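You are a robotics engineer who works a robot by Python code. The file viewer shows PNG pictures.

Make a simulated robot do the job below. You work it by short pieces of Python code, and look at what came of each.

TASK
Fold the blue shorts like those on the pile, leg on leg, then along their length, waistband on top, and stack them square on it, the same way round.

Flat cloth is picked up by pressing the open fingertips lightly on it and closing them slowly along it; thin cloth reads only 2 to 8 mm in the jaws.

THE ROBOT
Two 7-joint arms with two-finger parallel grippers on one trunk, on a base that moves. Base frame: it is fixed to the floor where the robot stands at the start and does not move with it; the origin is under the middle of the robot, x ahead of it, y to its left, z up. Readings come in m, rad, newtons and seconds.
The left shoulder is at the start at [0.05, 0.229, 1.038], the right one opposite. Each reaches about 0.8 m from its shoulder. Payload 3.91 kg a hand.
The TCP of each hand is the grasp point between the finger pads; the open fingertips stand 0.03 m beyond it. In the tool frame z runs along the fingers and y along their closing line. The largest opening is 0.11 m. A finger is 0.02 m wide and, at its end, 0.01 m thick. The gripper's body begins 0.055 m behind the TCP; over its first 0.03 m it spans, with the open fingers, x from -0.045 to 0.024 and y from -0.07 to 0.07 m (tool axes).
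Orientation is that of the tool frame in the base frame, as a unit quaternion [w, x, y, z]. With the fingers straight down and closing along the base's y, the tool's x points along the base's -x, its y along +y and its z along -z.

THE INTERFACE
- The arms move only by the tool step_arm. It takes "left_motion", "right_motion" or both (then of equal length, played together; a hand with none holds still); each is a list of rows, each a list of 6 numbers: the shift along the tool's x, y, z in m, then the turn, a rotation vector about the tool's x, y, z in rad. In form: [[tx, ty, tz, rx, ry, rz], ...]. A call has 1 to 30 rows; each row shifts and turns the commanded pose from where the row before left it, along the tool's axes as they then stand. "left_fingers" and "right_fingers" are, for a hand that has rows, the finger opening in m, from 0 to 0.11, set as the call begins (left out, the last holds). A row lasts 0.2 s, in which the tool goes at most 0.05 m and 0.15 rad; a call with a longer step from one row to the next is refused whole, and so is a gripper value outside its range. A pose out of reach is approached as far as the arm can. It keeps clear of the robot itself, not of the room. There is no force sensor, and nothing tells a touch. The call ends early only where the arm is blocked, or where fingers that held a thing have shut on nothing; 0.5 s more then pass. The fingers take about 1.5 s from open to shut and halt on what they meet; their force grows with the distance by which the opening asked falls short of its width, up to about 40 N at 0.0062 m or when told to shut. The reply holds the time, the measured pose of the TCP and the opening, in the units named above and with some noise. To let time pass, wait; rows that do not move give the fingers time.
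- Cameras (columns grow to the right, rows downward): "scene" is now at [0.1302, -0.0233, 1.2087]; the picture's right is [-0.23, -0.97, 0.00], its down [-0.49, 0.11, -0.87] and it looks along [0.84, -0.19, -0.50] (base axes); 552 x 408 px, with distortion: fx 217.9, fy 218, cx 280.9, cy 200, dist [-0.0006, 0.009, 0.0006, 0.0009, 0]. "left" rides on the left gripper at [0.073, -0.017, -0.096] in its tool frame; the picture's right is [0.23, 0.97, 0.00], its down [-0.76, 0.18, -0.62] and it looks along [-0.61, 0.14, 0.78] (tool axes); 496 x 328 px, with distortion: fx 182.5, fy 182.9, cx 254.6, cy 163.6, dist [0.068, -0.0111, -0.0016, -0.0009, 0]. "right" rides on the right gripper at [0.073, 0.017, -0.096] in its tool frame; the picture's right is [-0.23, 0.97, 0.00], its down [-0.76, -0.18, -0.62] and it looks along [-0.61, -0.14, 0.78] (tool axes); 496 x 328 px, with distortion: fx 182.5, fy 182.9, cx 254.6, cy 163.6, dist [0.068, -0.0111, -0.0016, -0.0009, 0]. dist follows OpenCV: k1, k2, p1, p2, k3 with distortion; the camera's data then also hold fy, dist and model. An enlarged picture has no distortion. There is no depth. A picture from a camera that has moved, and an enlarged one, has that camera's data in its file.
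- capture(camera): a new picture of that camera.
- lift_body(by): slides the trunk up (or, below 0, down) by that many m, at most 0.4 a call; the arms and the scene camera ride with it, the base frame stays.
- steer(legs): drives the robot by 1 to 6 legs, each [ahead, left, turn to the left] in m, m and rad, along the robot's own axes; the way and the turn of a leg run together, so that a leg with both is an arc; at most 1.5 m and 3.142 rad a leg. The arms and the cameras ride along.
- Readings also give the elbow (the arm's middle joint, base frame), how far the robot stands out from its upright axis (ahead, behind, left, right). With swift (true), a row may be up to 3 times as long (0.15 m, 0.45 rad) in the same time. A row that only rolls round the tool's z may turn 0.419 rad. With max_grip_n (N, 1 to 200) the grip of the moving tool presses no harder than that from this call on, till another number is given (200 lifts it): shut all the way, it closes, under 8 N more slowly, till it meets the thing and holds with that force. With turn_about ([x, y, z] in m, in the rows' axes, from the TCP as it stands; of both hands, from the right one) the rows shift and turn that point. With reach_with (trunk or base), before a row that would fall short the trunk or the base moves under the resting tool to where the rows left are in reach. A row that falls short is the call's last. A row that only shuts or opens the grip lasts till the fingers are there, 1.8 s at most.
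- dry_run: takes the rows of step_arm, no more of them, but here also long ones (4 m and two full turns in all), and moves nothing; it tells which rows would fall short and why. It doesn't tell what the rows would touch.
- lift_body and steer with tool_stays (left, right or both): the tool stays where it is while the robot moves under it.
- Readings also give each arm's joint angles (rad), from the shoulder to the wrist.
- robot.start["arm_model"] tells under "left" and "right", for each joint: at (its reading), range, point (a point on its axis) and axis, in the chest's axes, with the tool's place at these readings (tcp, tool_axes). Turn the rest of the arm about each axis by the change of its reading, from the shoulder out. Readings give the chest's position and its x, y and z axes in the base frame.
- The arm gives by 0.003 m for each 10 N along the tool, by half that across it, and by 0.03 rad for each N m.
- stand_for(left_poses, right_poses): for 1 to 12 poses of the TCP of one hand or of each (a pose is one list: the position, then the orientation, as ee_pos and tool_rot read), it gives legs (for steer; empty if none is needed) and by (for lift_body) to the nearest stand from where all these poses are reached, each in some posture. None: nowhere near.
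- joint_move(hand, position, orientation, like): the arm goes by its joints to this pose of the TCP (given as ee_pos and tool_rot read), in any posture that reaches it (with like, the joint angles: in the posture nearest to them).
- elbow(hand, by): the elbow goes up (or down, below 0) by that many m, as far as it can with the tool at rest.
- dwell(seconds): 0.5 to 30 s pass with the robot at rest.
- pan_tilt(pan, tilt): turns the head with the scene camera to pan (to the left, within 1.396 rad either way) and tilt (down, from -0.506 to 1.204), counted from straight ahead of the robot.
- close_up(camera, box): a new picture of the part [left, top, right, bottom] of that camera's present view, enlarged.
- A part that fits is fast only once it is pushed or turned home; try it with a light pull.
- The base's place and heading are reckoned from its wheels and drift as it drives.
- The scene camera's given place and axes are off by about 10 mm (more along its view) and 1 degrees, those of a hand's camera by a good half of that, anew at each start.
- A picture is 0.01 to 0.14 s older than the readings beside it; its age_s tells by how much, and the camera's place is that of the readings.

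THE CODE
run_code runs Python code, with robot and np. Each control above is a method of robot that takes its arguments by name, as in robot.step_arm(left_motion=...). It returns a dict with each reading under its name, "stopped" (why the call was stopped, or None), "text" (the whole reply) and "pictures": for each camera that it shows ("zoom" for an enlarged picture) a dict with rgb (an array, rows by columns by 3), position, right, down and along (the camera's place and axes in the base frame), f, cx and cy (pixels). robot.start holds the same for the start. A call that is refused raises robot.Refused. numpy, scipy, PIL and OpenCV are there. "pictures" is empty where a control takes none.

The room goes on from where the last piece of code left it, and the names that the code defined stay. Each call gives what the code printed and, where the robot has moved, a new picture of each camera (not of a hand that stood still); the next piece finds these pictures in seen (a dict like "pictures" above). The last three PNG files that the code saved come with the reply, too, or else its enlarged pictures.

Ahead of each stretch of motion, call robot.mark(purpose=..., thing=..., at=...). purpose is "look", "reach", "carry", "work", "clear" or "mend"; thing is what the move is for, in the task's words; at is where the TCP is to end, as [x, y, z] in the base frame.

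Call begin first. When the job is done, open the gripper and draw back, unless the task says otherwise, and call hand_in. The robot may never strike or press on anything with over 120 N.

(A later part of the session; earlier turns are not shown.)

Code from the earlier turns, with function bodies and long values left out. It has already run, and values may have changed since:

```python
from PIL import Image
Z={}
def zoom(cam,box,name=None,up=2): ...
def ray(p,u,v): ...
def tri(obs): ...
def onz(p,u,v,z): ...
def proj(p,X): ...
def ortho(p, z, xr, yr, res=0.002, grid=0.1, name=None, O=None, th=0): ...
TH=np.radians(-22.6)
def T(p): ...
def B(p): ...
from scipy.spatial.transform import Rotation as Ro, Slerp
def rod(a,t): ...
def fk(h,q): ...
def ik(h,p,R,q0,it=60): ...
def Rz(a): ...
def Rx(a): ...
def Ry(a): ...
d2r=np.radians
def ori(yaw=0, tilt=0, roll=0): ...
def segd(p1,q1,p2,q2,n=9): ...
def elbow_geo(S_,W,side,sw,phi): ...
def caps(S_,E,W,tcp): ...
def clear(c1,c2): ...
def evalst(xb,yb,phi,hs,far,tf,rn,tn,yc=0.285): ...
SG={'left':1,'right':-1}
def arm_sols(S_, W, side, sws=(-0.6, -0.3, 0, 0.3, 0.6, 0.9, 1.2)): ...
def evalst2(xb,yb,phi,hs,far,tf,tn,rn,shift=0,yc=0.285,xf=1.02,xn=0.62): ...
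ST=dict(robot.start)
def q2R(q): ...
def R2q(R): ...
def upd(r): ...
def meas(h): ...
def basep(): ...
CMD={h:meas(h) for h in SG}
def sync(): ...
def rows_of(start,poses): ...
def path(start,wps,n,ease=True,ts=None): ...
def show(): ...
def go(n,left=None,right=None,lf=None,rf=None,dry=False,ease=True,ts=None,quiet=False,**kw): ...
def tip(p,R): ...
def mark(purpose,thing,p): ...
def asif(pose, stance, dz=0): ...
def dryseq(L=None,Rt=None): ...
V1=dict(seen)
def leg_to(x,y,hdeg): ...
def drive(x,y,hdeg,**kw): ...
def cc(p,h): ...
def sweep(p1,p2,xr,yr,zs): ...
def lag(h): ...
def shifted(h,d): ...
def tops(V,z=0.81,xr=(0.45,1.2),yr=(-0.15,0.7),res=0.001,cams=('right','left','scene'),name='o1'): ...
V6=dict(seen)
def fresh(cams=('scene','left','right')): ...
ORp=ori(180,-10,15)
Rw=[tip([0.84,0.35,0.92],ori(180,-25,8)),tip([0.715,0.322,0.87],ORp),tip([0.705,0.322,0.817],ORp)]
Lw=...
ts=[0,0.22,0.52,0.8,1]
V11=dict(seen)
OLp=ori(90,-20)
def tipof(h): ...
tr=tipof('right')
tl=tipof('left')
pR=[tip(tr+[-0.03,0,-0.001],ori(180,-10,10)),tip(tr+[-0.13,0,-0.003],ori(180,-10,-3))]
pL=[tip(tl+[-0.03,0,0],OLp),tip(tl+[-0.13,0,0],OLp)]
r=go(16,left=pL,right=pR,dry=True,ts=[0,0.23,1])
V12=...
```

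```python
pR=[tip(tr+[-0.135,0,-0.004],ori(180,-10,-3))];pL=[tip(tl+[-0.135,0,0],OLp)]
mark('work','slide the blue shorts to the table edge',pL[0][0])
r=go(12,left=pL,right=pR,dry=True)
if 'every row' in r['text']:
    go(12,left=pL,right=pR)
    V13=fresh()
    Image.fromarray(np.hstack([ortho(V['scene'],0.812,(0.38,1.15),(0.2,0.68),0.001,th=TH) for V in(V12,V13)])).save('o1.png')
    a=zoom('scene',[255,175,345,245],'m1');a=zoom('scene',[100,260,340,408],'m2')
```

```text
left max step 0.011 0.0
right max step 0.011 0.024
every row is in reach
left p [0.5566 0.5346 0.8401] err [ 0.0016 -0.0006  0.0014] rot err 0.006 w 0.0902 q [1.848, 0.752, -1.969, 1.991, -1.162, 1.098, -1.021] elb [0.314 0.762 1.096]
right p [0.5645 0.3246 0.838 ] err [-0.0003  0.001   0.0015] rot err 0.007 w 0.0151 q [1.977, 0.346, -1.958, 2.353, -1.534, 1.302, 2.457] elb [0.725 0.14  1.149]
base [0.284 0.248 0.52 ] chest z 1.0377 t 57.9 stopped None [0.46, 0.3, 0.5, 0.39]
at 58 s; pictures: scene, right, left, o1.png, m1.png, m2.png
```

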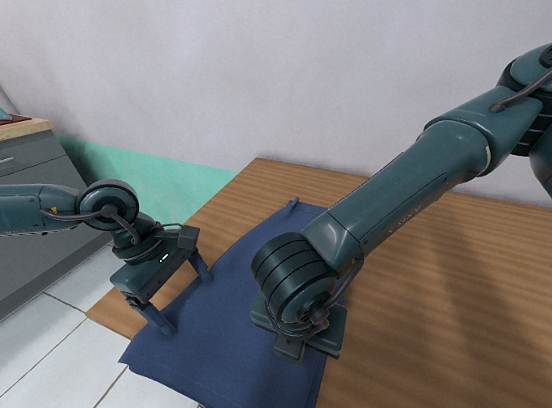

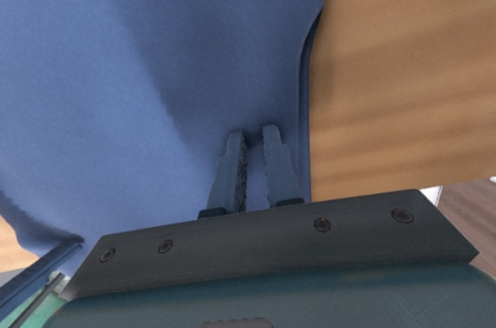

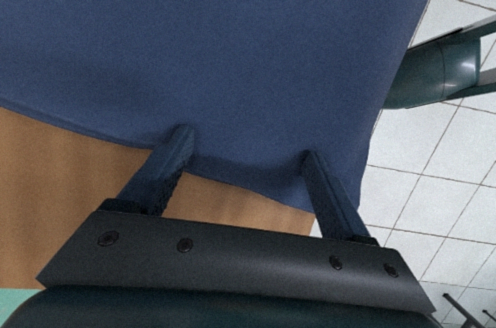

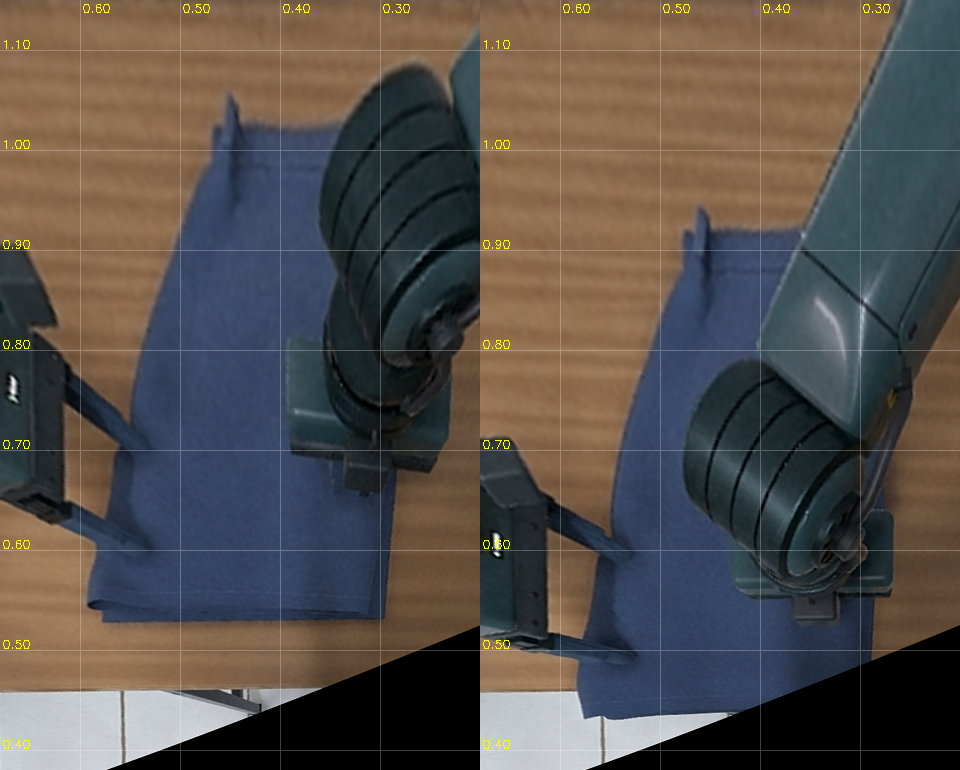

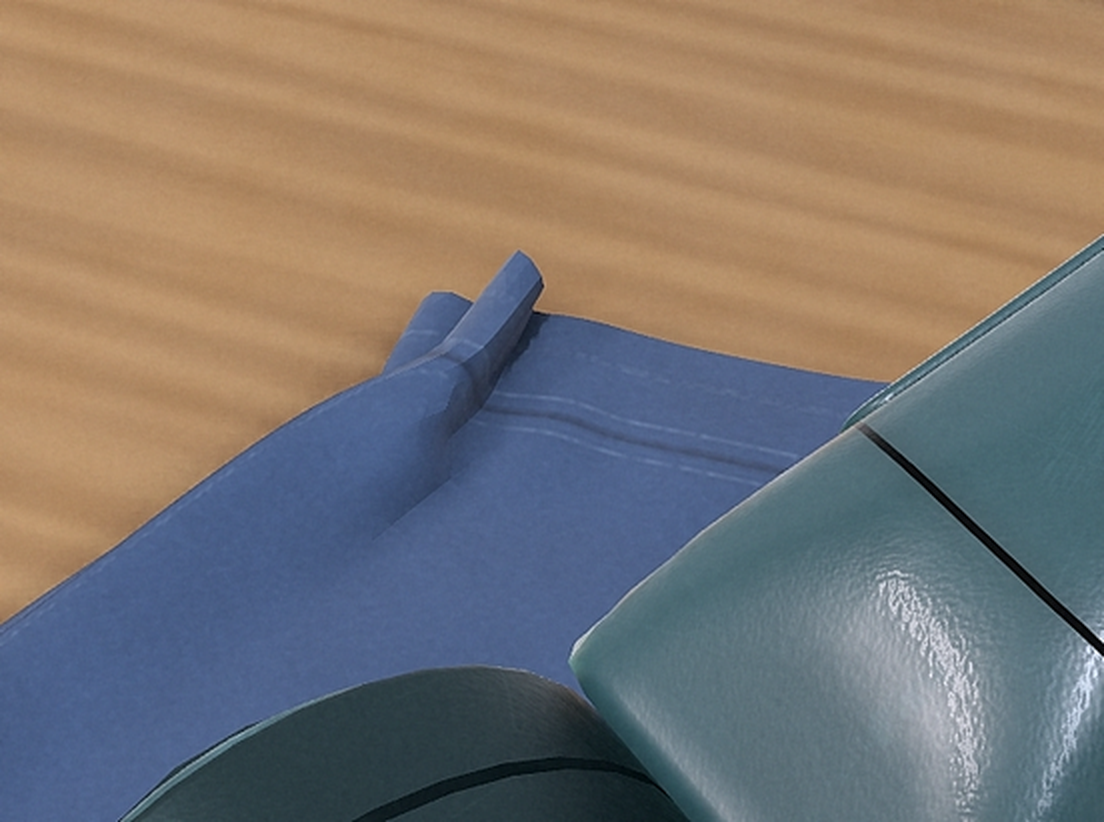

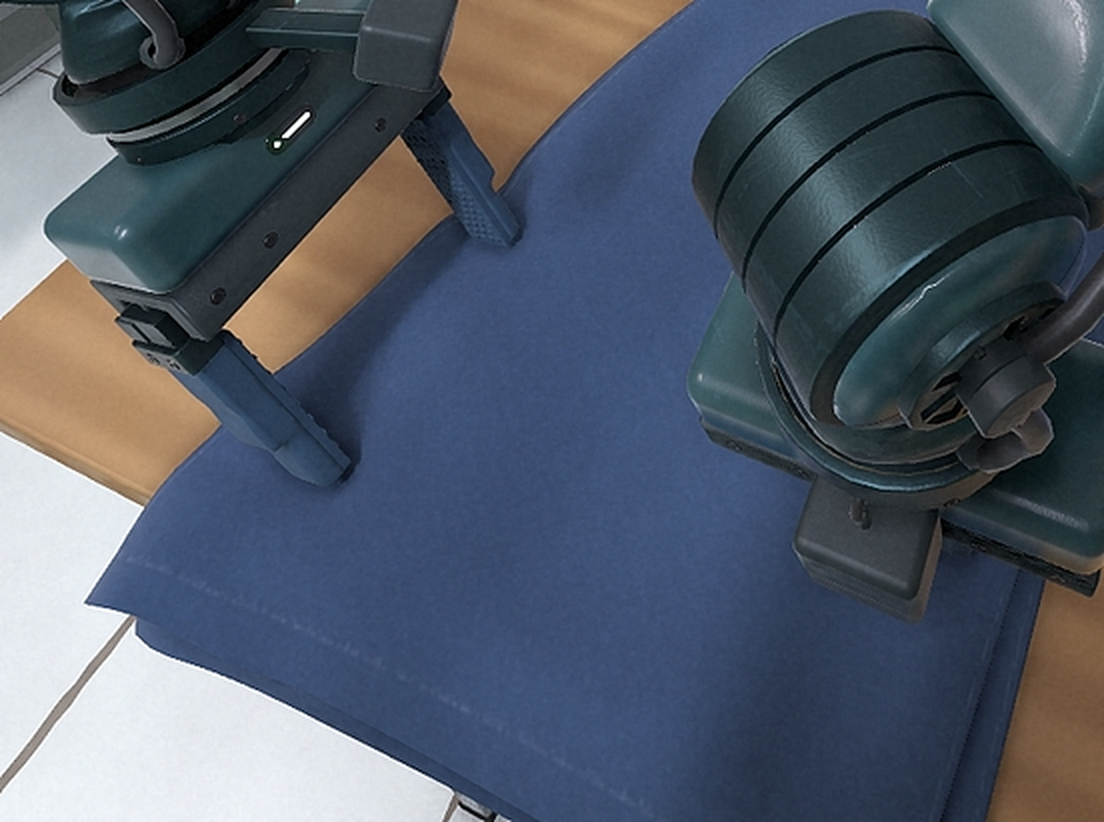

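```python
s3=(0.30,0.36,0)
OL2=ori(90,-35);OR2=ori(-90,-35)
hL=asif(tip([0.88,0.43,0.92],OL2),s3);hR=asif(tip([0.88,0.29,0.92],OR2),s3)
Lw=[shifted('left',[0.005,0.008,0.05]),hL];Rw=[shifted('right',[0.01,0,0.05]),hR]
print(hL[0],hR[0],Ro.from_matrix(hR[1]@CMD['right'][1].T).magnitude())
ts=[0,0.15,1]
r=go(22,left=Lw,right=Rw,ts=ts,dry=True,ease=False)
if 'every row' in r['text']:
    mark('reach','waistband of the blue shorts',[0.88,0.36,0.945])
    go(22,left=Lw,right=Rw,ts=ts,lf=0.048,rf=0.048,ease=False)
    print(leg_to(*s3));drive(*s3)
    V14=fresh();tops(V14,z=0.815,xr=(0.38,1.05),yr=(0.15,0.7))
```

```text
[0.74360483 0.61239205 0.94457456] [0.83033523 0.46107026 0.94457456] 2.130213156977317
left max step 0.018 0.031
right max step 0.026 0.114
every row is in reach
left p [0.7431 0.6124 0.944 ] err [-0.0005  0.     -0.0006] rot err 0.005 w 0.0482 q [1.799, 0.483, -1.78, 1.147, -0.833, 1.22, -1.033] elb [0.389 0.722 1.098]
right p [0.8305 0.4614 0.9453] err [0.0001 0.0003 0.0007] rot err 0.009 w 0.0482 q [1.658, 0.513, -1.513, 1.154, -1.044, 1.325, -0.951] elb [0.751 0.1   1.063]
base [0.284 0.248 0.52 ] chest z 1.0372 t 63.0 stopped None [0.64, 0.3, 0.42, 0.43]
[0.04503142253345175, 0.10493895119834863, -0.5204444109507185]
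left p [0.8791 0.4402 0.9439] err [0. 0. 0.] rot err 0.000 w 0.0482 q [1.801, 0.485, -1.78, 1.15, -0.834, 1.218, -1.031] elb [0.631 0.715 1.098]
right p [0.8776 0.2652 0.9455] err [0. 0. 0.] rot err 0.000 w 0.0482 q [1.66, 0.517, -1.515, 1.159, -1.045, 1.319, -0.946] elb [ 0.625 -0.005  1.063]
base [ 0.299  0.362 -0.006] chest z 1.0374 t 64.9 stopped None [0.63, 0.3, 0.43, 0.43]
at 65 s; pictures: scene, right, left, o1.png
```

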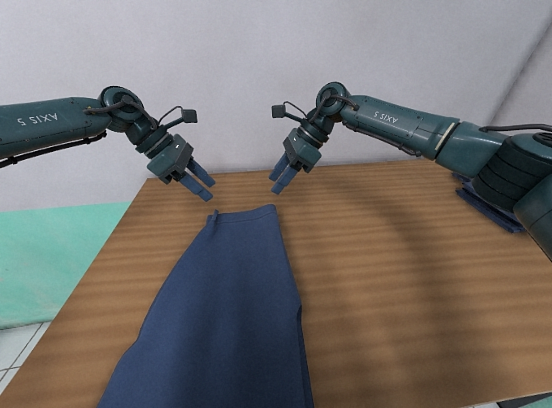

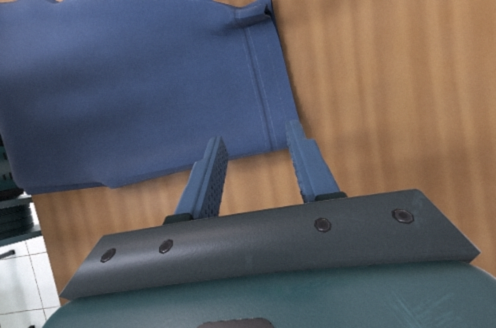

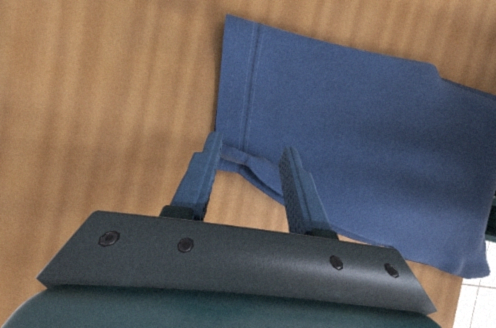

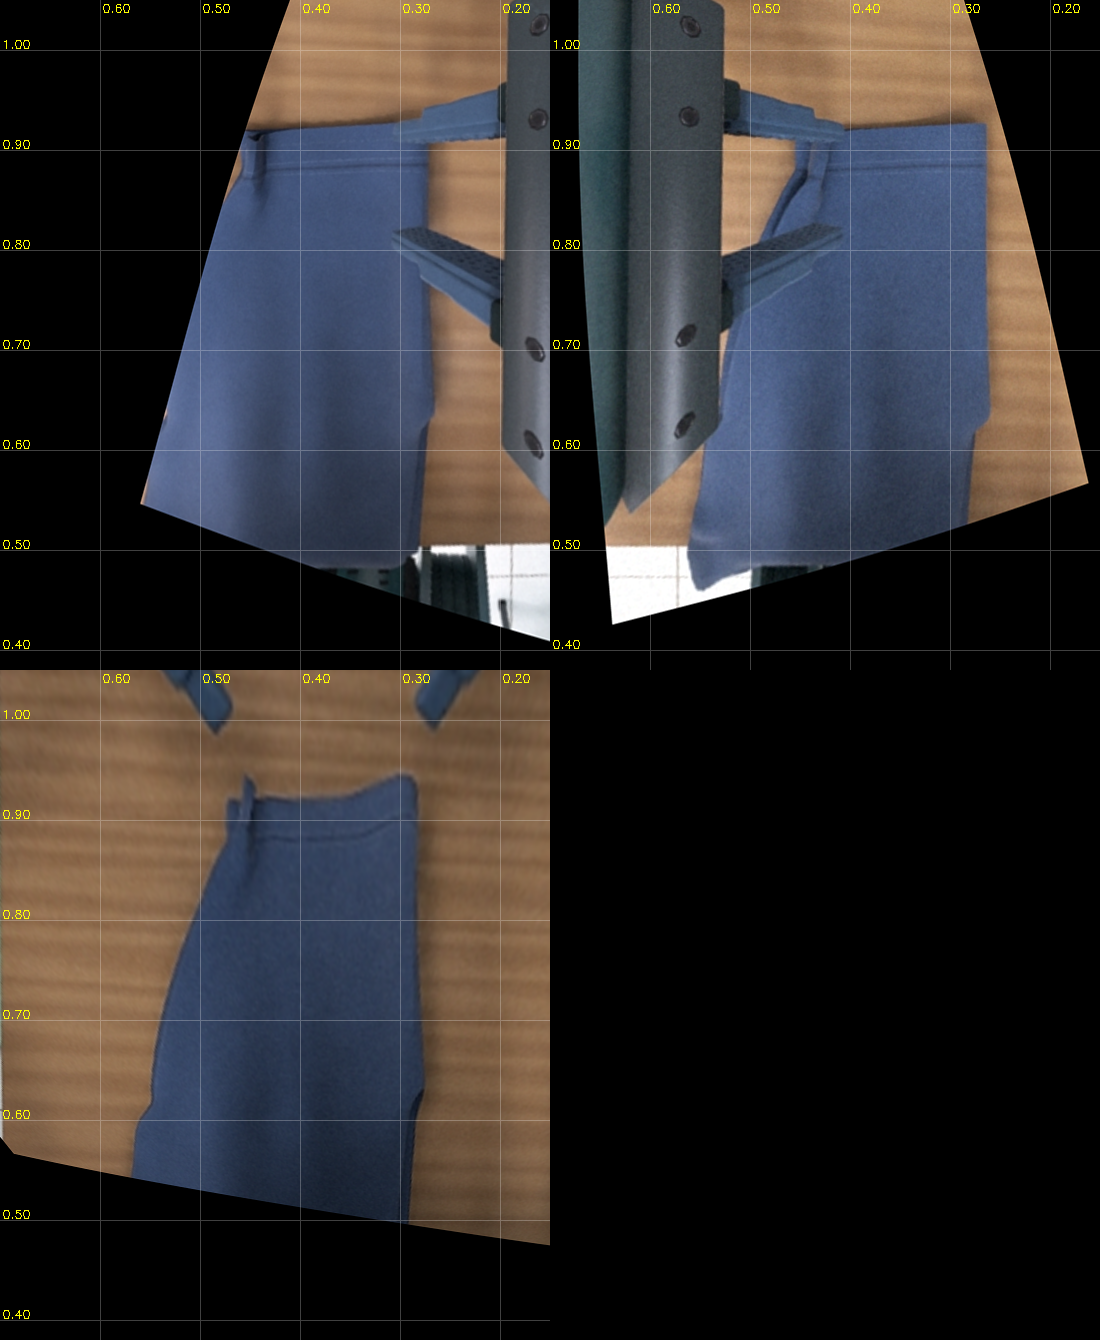

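```python
a=zoom('right',[200,0,320,80],'m1');b=zoom('left',[190,110,300,210],'m2');c=zoom('left',[400,90,496,300],'m3')
```

```text
at 65 s; pictures: m1.png, m2.png, m3.png
```

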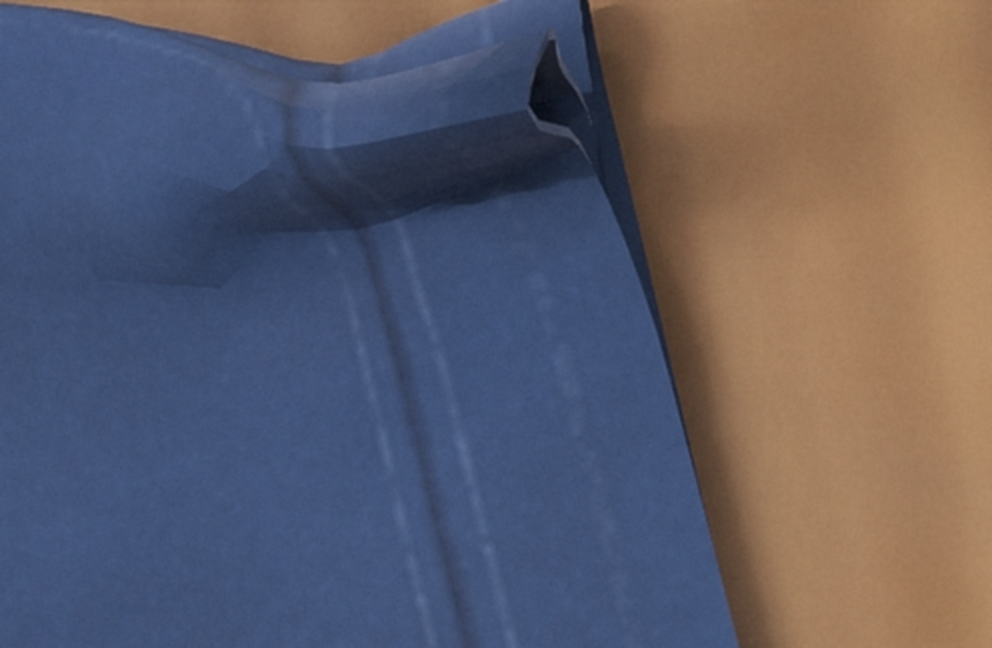

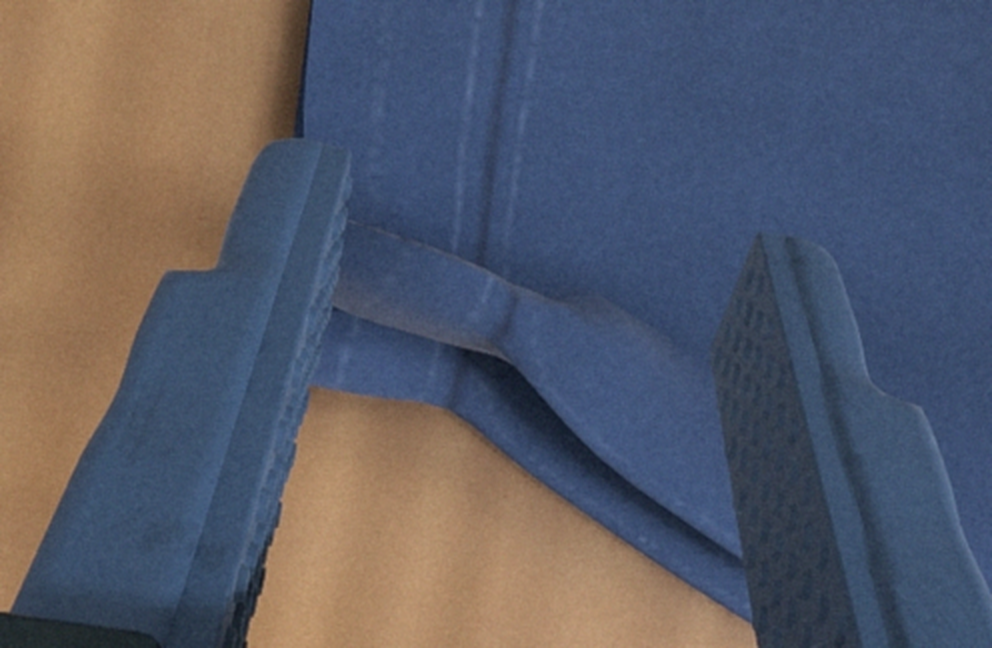

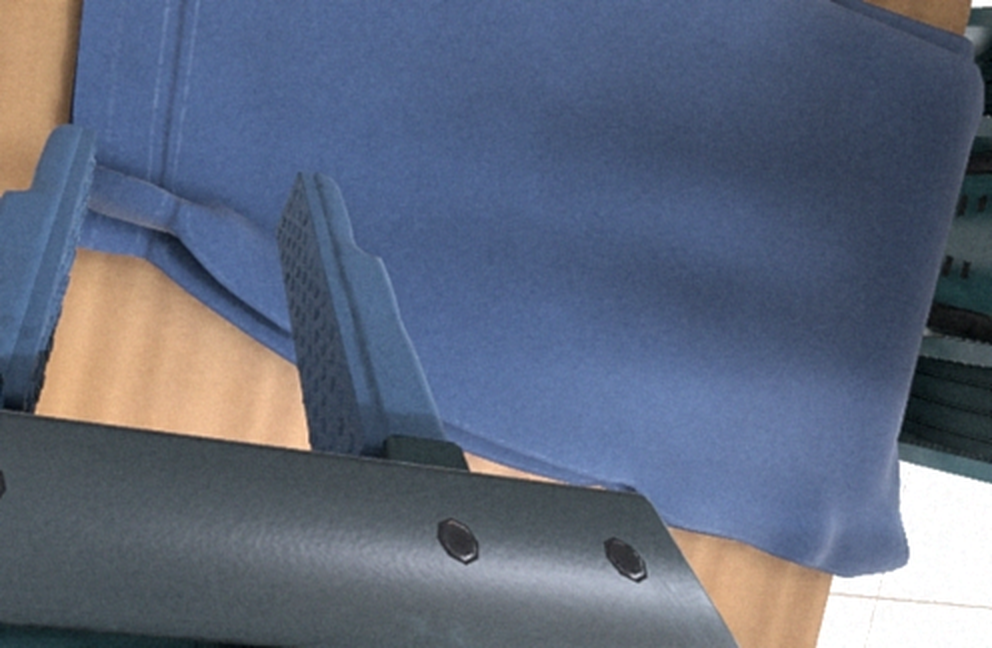

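```python
def pitch(R,deg): return Ry(-d2r(deg))@R     # deg>0: fingers swing ahead (+x')
OR2p=pitch(OR2,-3);OL2p=pitch(OL2,-3)
Rw=[tip([0.909,0.312,0.865],OR2p),tip([0.909,0.316,0.8108],OR2p)]
Lw=[tip([0.877,0.395,0.865],OL2),tip([0.877,0.385,0.821],OL2)]
r=go(9,left=Lw,right=Rw,ts=[0,0.5,1],dry=True)
if 'every row' in r['text']:
    mark('reach','waistband of the blue shorts',Rw[-1][0])
    go(9,left=Lw,right=Rw,ts=[0,0.5,1])
    a=zoom('right',[170,40,370,200],'m1')
```

```text
left max step 0.015 0.004
right max step 0.018 0.014
every row is in reach
left p [0.8769 0.4022 0.846 ] err [-0.0001 -0.      0.0004] rot err 0.003 w 0.0482 q [1.634, 0.415, -1.812, 1.164, -0.915, 1.021, -1.021] elb [0.644 0.695 1.051]
right p [0.9098 0.2983 0.838 ] err [-0.0005 -0.0004  0.0027] rot err 0.006 w 0.0482 q [1.477, 0.3, -1.532, 0.831, -1.068, 1.271, -1.138] elb [0.648 0.057 1.01 ]
base [ 0.3    0.362 -0.008] chest z 1.0375 t 67.1 stopped None [0.67, 0.3, 0.41, 0.36]
at 67 s; pictures: scene, right, left, m1.png
```

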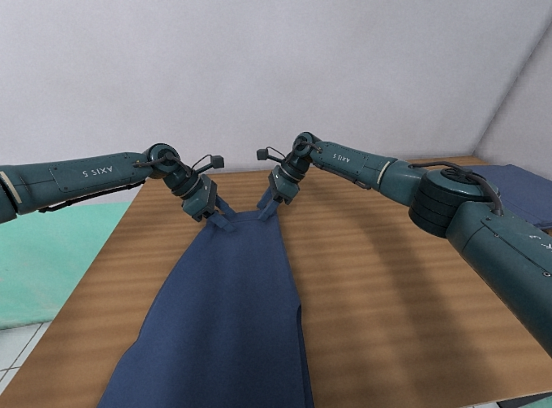

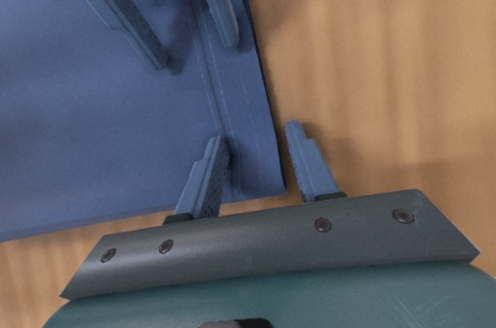

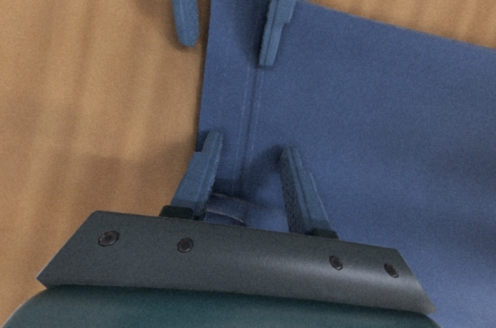

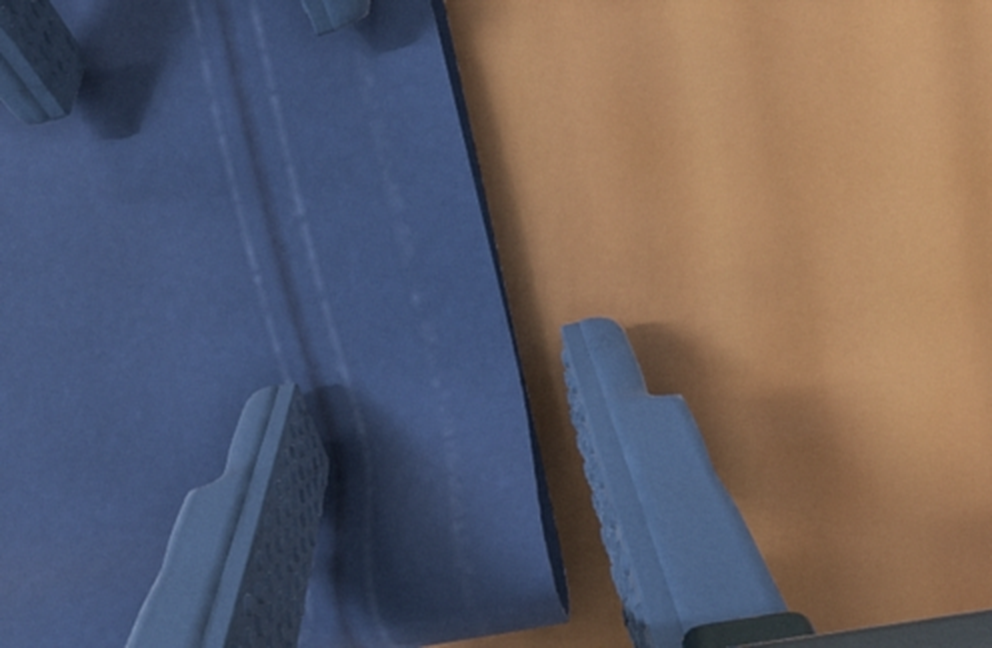

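```python
Lw=[tip([0.878,0.415,0.8175],ori(90,-30)),tip([0.878,0.445,0.815],ori(90,-25)),tip([0.878,0.478,0.815],ori(90,-22)),tip([0.888,0.475,0.85],ori(90,-26)),tip([0.903,0.425,0.862],OL2p)]
ts=[0,0.2,0.4,0.62,0.8,1]
r=go(16,left=Lw,ts=ts,dry=True)
if 'every row' in r['text']:
    mark('mend','curled waist corner of the blue shorts',Lw[2][0])
    go(16,left=Lw,ts=ts)
    a=zoom('left',[170,90,330,220],'m1');b=zoom('scene',[185,170,295,250],'m2')
```

```text
left max step 0.018 0.051
every row is in reach
left p [0.9042 0.4416 0.8868] err [-0.0001 -0.0006  0.0003] rot err 0.003 w 0.0482 q [1.665, 0.394, -1.765, 0.942, -0.836, 1.243, -1.127] elb [0.646 0.688 1.062]
right p [0.9096 0.2991 0.8381] err [-0.0007  0.0003  0.0028] rot err 0.008 w 0.0482 q [1.475, 0.3, -1.531, 0.829, -1.068, 1.271, -1.14] elb [0.648 0.057 1.01 ]
base [ 0.3    0.362 -0.008] chest z 1.0381 t 71.0 stopped None [0.67, 0.3, 0.4, 0.36]
at 71 s; pictures: scene, left, m1.png, m2.png
```

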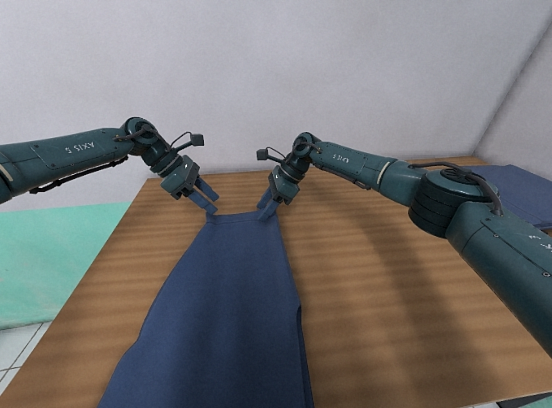

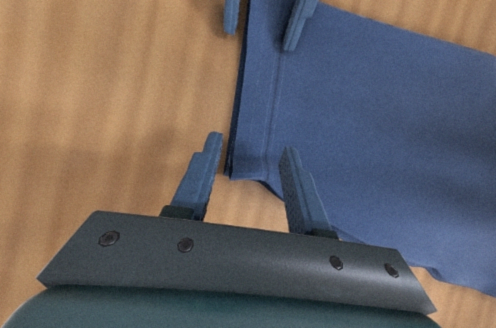

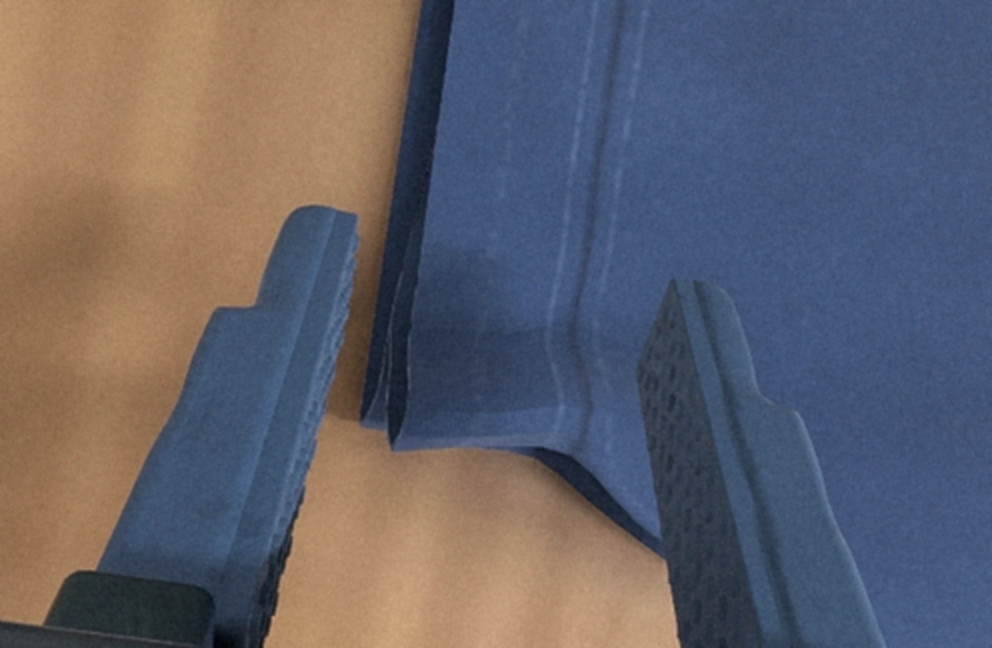

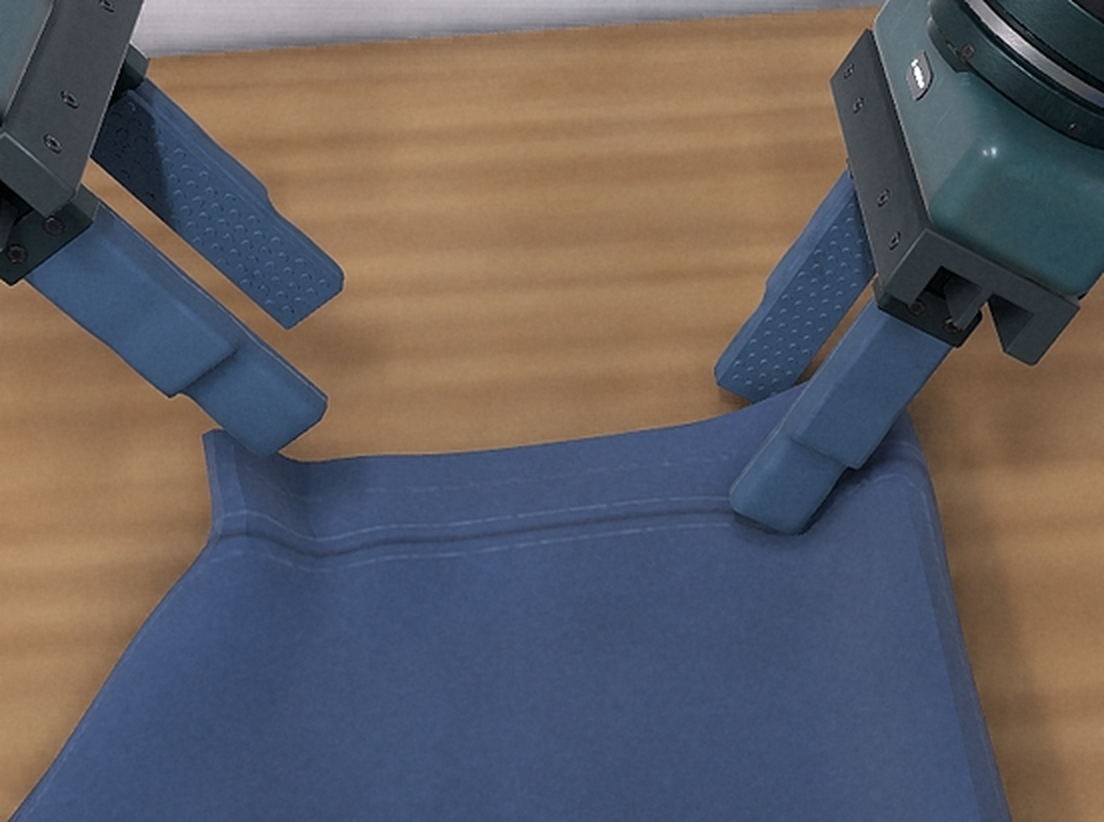

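```python
M=cc(Z['m1'],'left')
for n,(u,v),z in (('low corner',(361,424),0.818),('low edge',(385,220),0.808),('top edge',(425,220),0.816),('top corner',(393,449),0.83)): print(n,T(onz(M,u/2,v/2,z)).round(4))
xe=T(onz(M,385/2,220/2,0.808))[0]
cx=xe+0.007-0.024
Lw=[tip([cx,0.415,0.835],OL2p),tip([cx,0.413,0.8108],OL2p)]
mark('reach','waistband of the blue shorts',Lw[-1][0])
go(5,left=Lw)
a=zoom('left',[170,90,330,220],'m1')
```

```text
low corner [0.9199 0.4539 0.818 ]
low edge [0.9222 0.4119 0.808 ]
top edge [0.9145 0.4109 0.816 ]
top corner [0.9135 0.456  0.83  ]
left p [0.9066 0.4301 0.8401] err [ 0.0001 -0.0001  0.0048] rot err 0.005 w 0.0482 q [1.593, 0.351, -1.806, 0.899, -0.815, 1.168, -1.182] elb [0.651 0.676 1.04 ]
right p [0.9093 0.2991 0.8383] err [-0.001   0.0003  0.003 ] rot err 0.008 w 0.0481 q [1.47, 0.298, -1.52, 0.829, -1.079, 1.274, -1.136] elb [0.648 0.057 1.009]
base [ 0.3    0.362 -0.006] chest z 1.0381 t 72.2 stopped None [0.67, 0.3, 0.39, 0.36]
at 72 s; pictures: scene, left, m1.png
```

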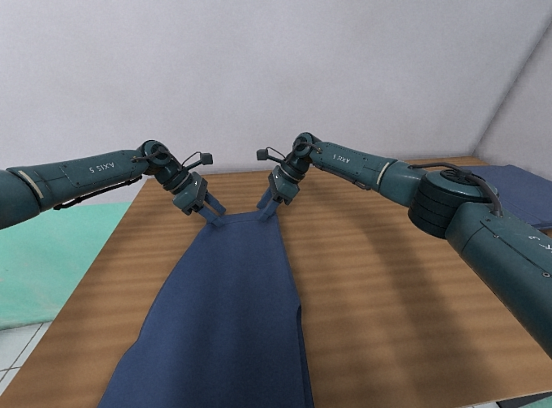

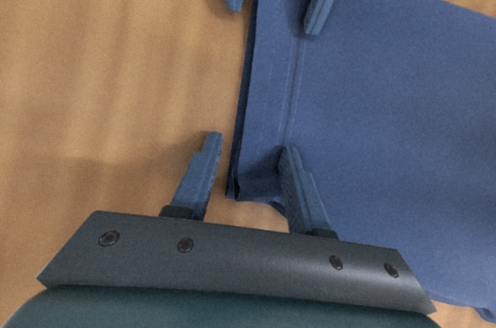

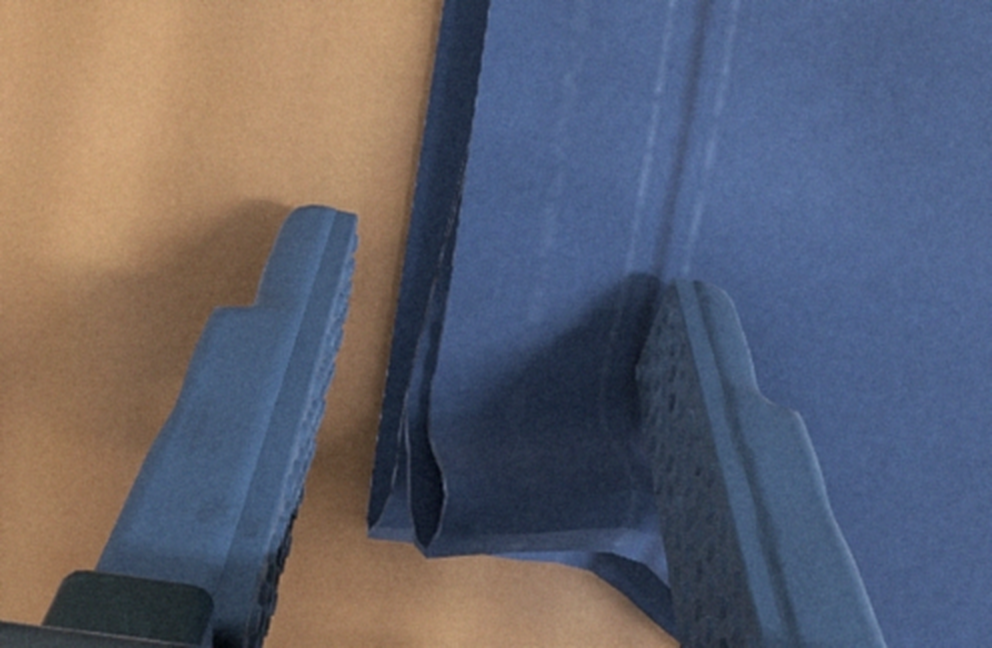

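```python
mark('work','pinch the waistband of the blue shorts',CMD['left'][0]+[-0.018,0,0])
for i,w in enumerate((0.034,0.021,0.0)):
    dzl=0.0015 if i==0 else 0
    go(2,left=[shifted('left',[-0.006,0,dzl])],right=[shifted('right',[-0.006,0,0])],lf=w,rf=w,quiet=True,ease=False)
    print(w,{h:(ST[h+'_gripper_width'],(meas(h)[0]-CMD[h][0]).round(4).tolist()) for h in SG},ST['t'])
show()
a=zoom('right',[190,80,330,220],'m1');b=zoom('left',[180,90,330,220],'m2');b=zoom('scene',[185,170,295,250],'m3')
```

```text
0.034 {'left': (0.0326, [0.0005, -0.0004, 0.0036]), 'right': (0.0248, [-0.0009, 0.0004, 0.0033])} 73.2
0.021 {'left': (0.0207, [0.0005, -0.0006, 0.0045]), 'right': (0.02, [0.0002, 0.0007, 0.0033])} 74.1
0.0 {'left': (0.0092, [0.0009, -0.0009, 0.0068]), 'right': (0.0052, [-0.0005, 0.0019, 0.004])} 75.2
left p [0.8894 0.4293 0.8436] err [ 0.0009 -0.0009  0.0068] rot err 0.015 w 0.0092 q [1.613, 0.415, -1.812, 1.04, -0.831, 1.115, -1.127] elb [0.644 0.695 1.045]
right p [0.8918 0.3007 0.8393] err [-0.0005  0.0019  0.004 ] rot err 0.010 w 0.0052 q [1.47, 0.368, -1.527, 0.979, -1.093, 1.23, -1.066] elb [0.642 0.038 1.009]
base [ 0.3    0.362 -0.006] chest z 1.0379 t 75.2 stopped None [0.65, 0.3, 0.41, 0.38]
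at 75 s; pictures: scene, right, left, m1.png, m2.png, m3.png
```

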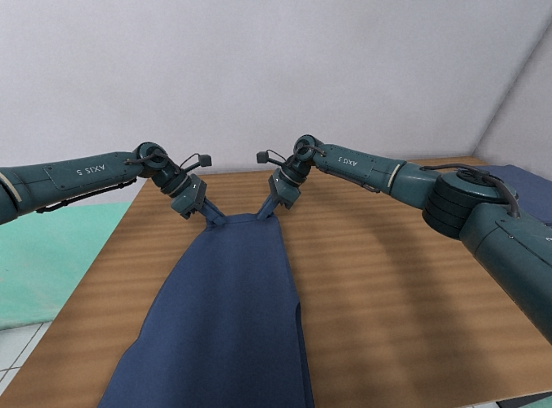

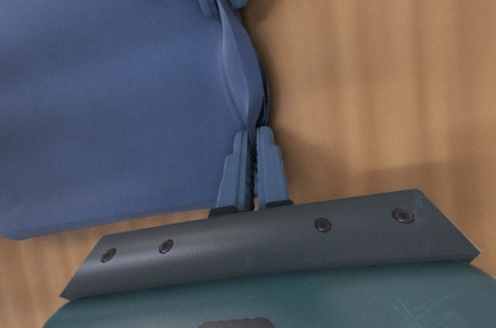

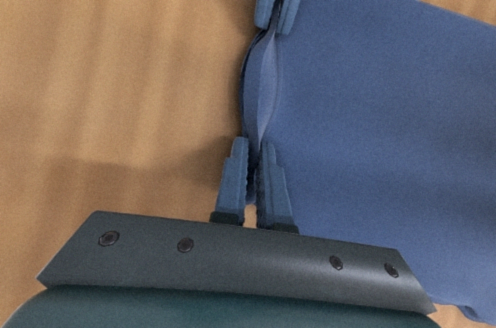

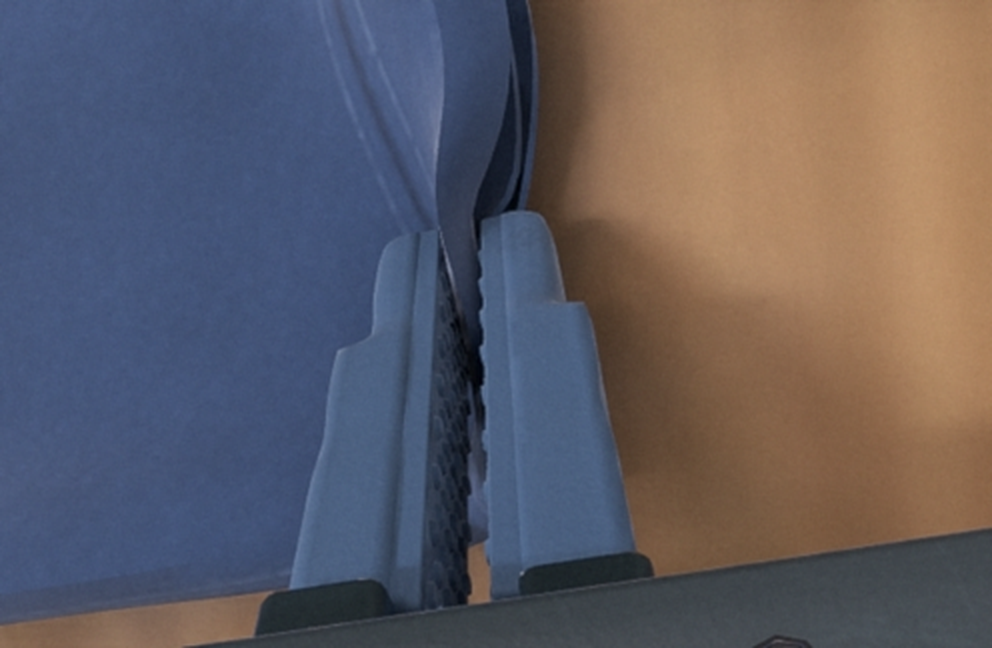

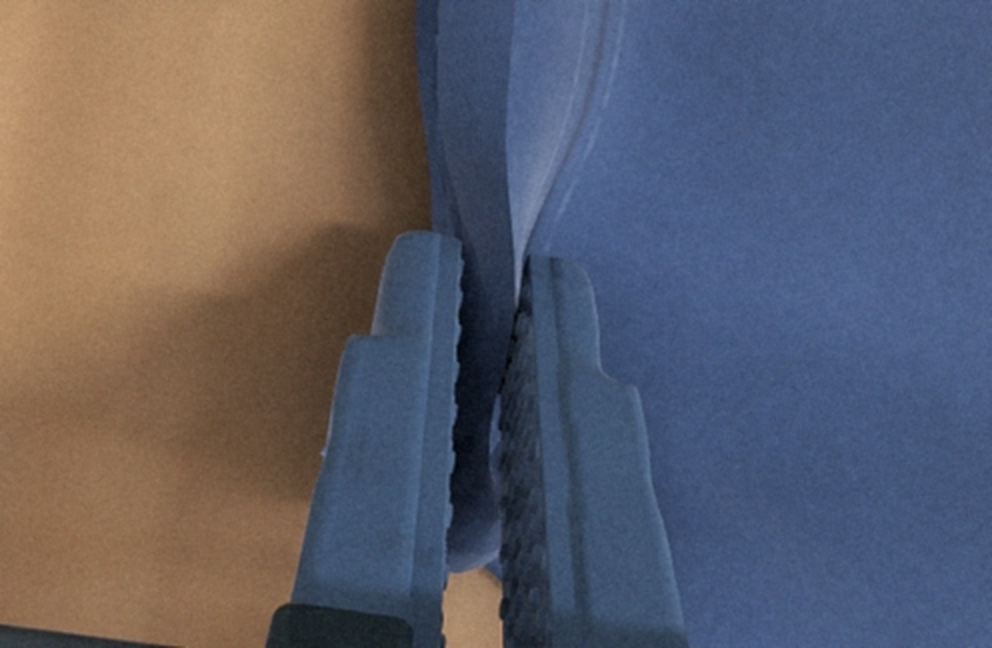

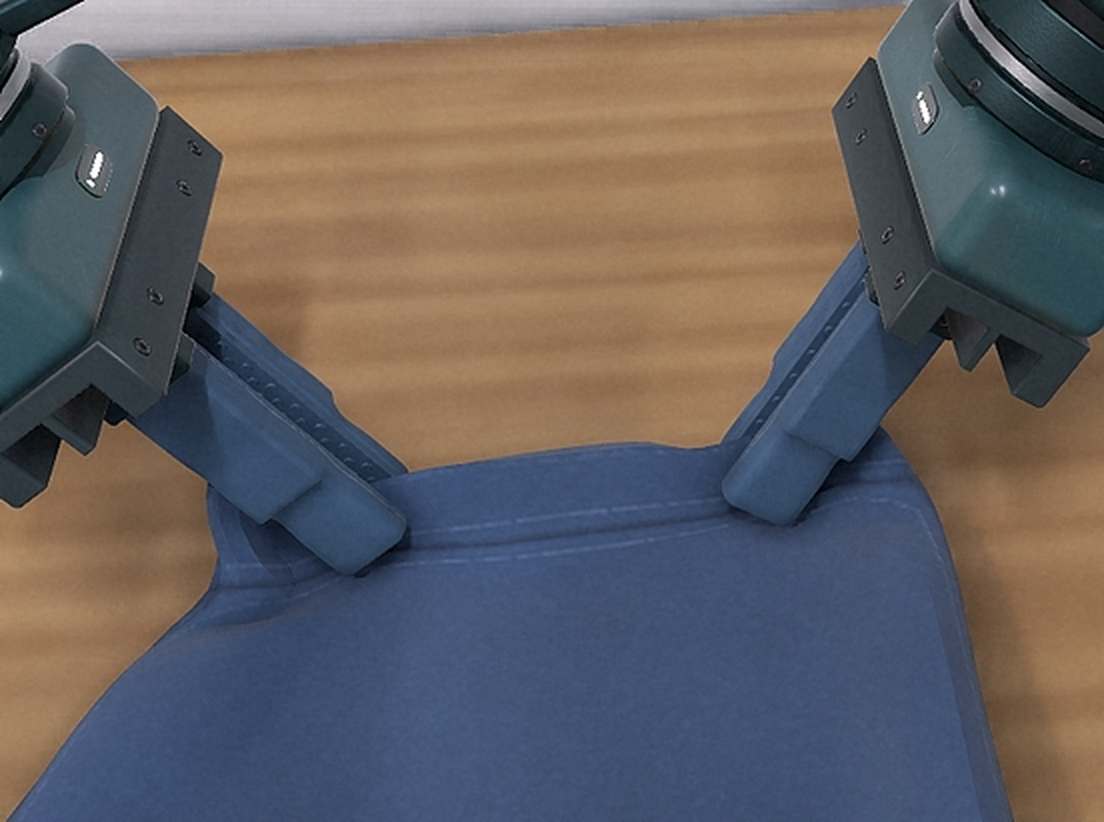

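```python
yl,yr=0.413,0.316
def test(back,dz,V=35):
    s4=(0.30-back,0.362,0)
    out=[]
    for y,O in((yl,ori(90,-V)),(yr,ori(-90,-V))):
        x0=0.682+back/2
        w=[tip([0.85,y,0.87],O),tip([x0,y,0.92],O)]
        w+=[asif(tip([x,y,z],pitch(O,p)),s4,dz) for x,z,p in((0.53,0.89,40),(0.50,0.86,65),(0.48,0.835,85),(0.42,0.83,88),(0.42,0.80,88),(0.48,0.80,88),(0.58,0.95,50),(0.66,1.10,20))]
        out.append(w)
    print(back,dz,end=' ');dryseq(*out)
for back,dz in((0.2,0),(0.24,0),(0.28,0),(0.2,0.09),(0.24,0.09)):test(back,dz)
```

```text
0.2 0 left hand would fall short: row 4, 5, 6, 7, 8 (row 4: joint 4, 5 at its end (1 is at the shoulder); short by 0.019 m and 0.14 rad; another posture of the arm reaches the last pose; with reach_with the robot looks for a place from which the rows are in reach)
right hand would fall short: row 4, 5, 6, 7 (row 4: joint 4, 5 at its end (1 is at the shoulder); short by 0.015 m and 0.122 rad; another posture of the arm reaches the last pose; with reach_with the robot looks for a place from which the rows are in reach)
0.24 0 every row is in reach
0.28 0 every row is in reach
0.2 0.09 left hand would fall short: row 6, 7 (row 6: the arm would meet the robot's body; short by 0.009 m and 0.0 rad; another posture of the arm reaches the last pose; with reach_with the robot looks for a place from which the rows are in reach)
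right hand would fall short: row 6, 7, 10 (row 6: the arm would meet the robot's body; short by 0.013 m and 0.017 rad; another posture of the arm reaches the last pose; with reach_with the robot looks for a place from which the rows are in reach)
0.24 0.09 every row is in reach
at 75 s; pictures: scene
```

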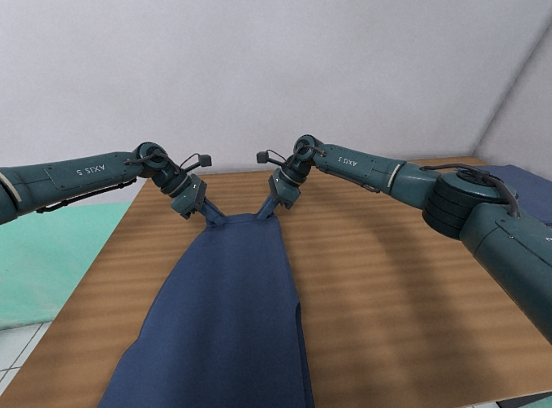

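```python
print('stool',T(onz(V11['left'],423,259,0)).round(2),T(onz(V11['left'],450,248,0)).round(2),'counter',T(onz(V6['scene'],112,242,0)).round(2),T(onz(V6['scene'],0,325,0)).round(2))
print('back legs',T(onz(V1['left'],457,73,0)).round(2))
Lw=[tip([0.868,yl,0.858],OL2),tip([0.82,yl,0.912],OL2)];Rw=[tip([0.87,yr,0.857],OR2),tip([0.822,yr,0.911],OR2)]
mark('work','fold the blue shorts along their length',[0.82,0.365,0.937])
go(9,left=Lw,right=Rw)
a=zoom('right',[100,20,400,220],'m1');b=zoom('left',[100,20,400,220],'m2');b=zoom('scene',[150,140,330,280],'m3')
```

```text
stool [-1.08  1.71  0.  ] [-1.19  1.54  0.  ] counter [1.   1.89 0.  ] [0.4  1.86 0.  ]
back legs [-1.02 -0.59  0.  ]
left p [0.8199 0.4299 0.9359] err [-0.0001 -0.0003 -0.0007] rot err 0.004 w 0.0077 q [1.847, 0.621, -1.81, 1.503, -0.899, 1.068, -0.841] elb [0.608 0.753 1.104]
right p [0.8218 0.2991 0.9352] err [-0.0002  0.0003 -0.0004] rot err 0.007 w 0.005 q [1.658, 0.592, -1.534, 1.468, -1.096, 1.197, -0.763] elb [ 0.613 -0.026  1.061]
base [ 0.3    0.362 -0.008] chest z 1.0372 t 77.4 stopped None [0.58, 0.3, 0.46, 0.45]
at 77 s; pictures: scene, right, left, m1.png, m2.png, m3.png
```

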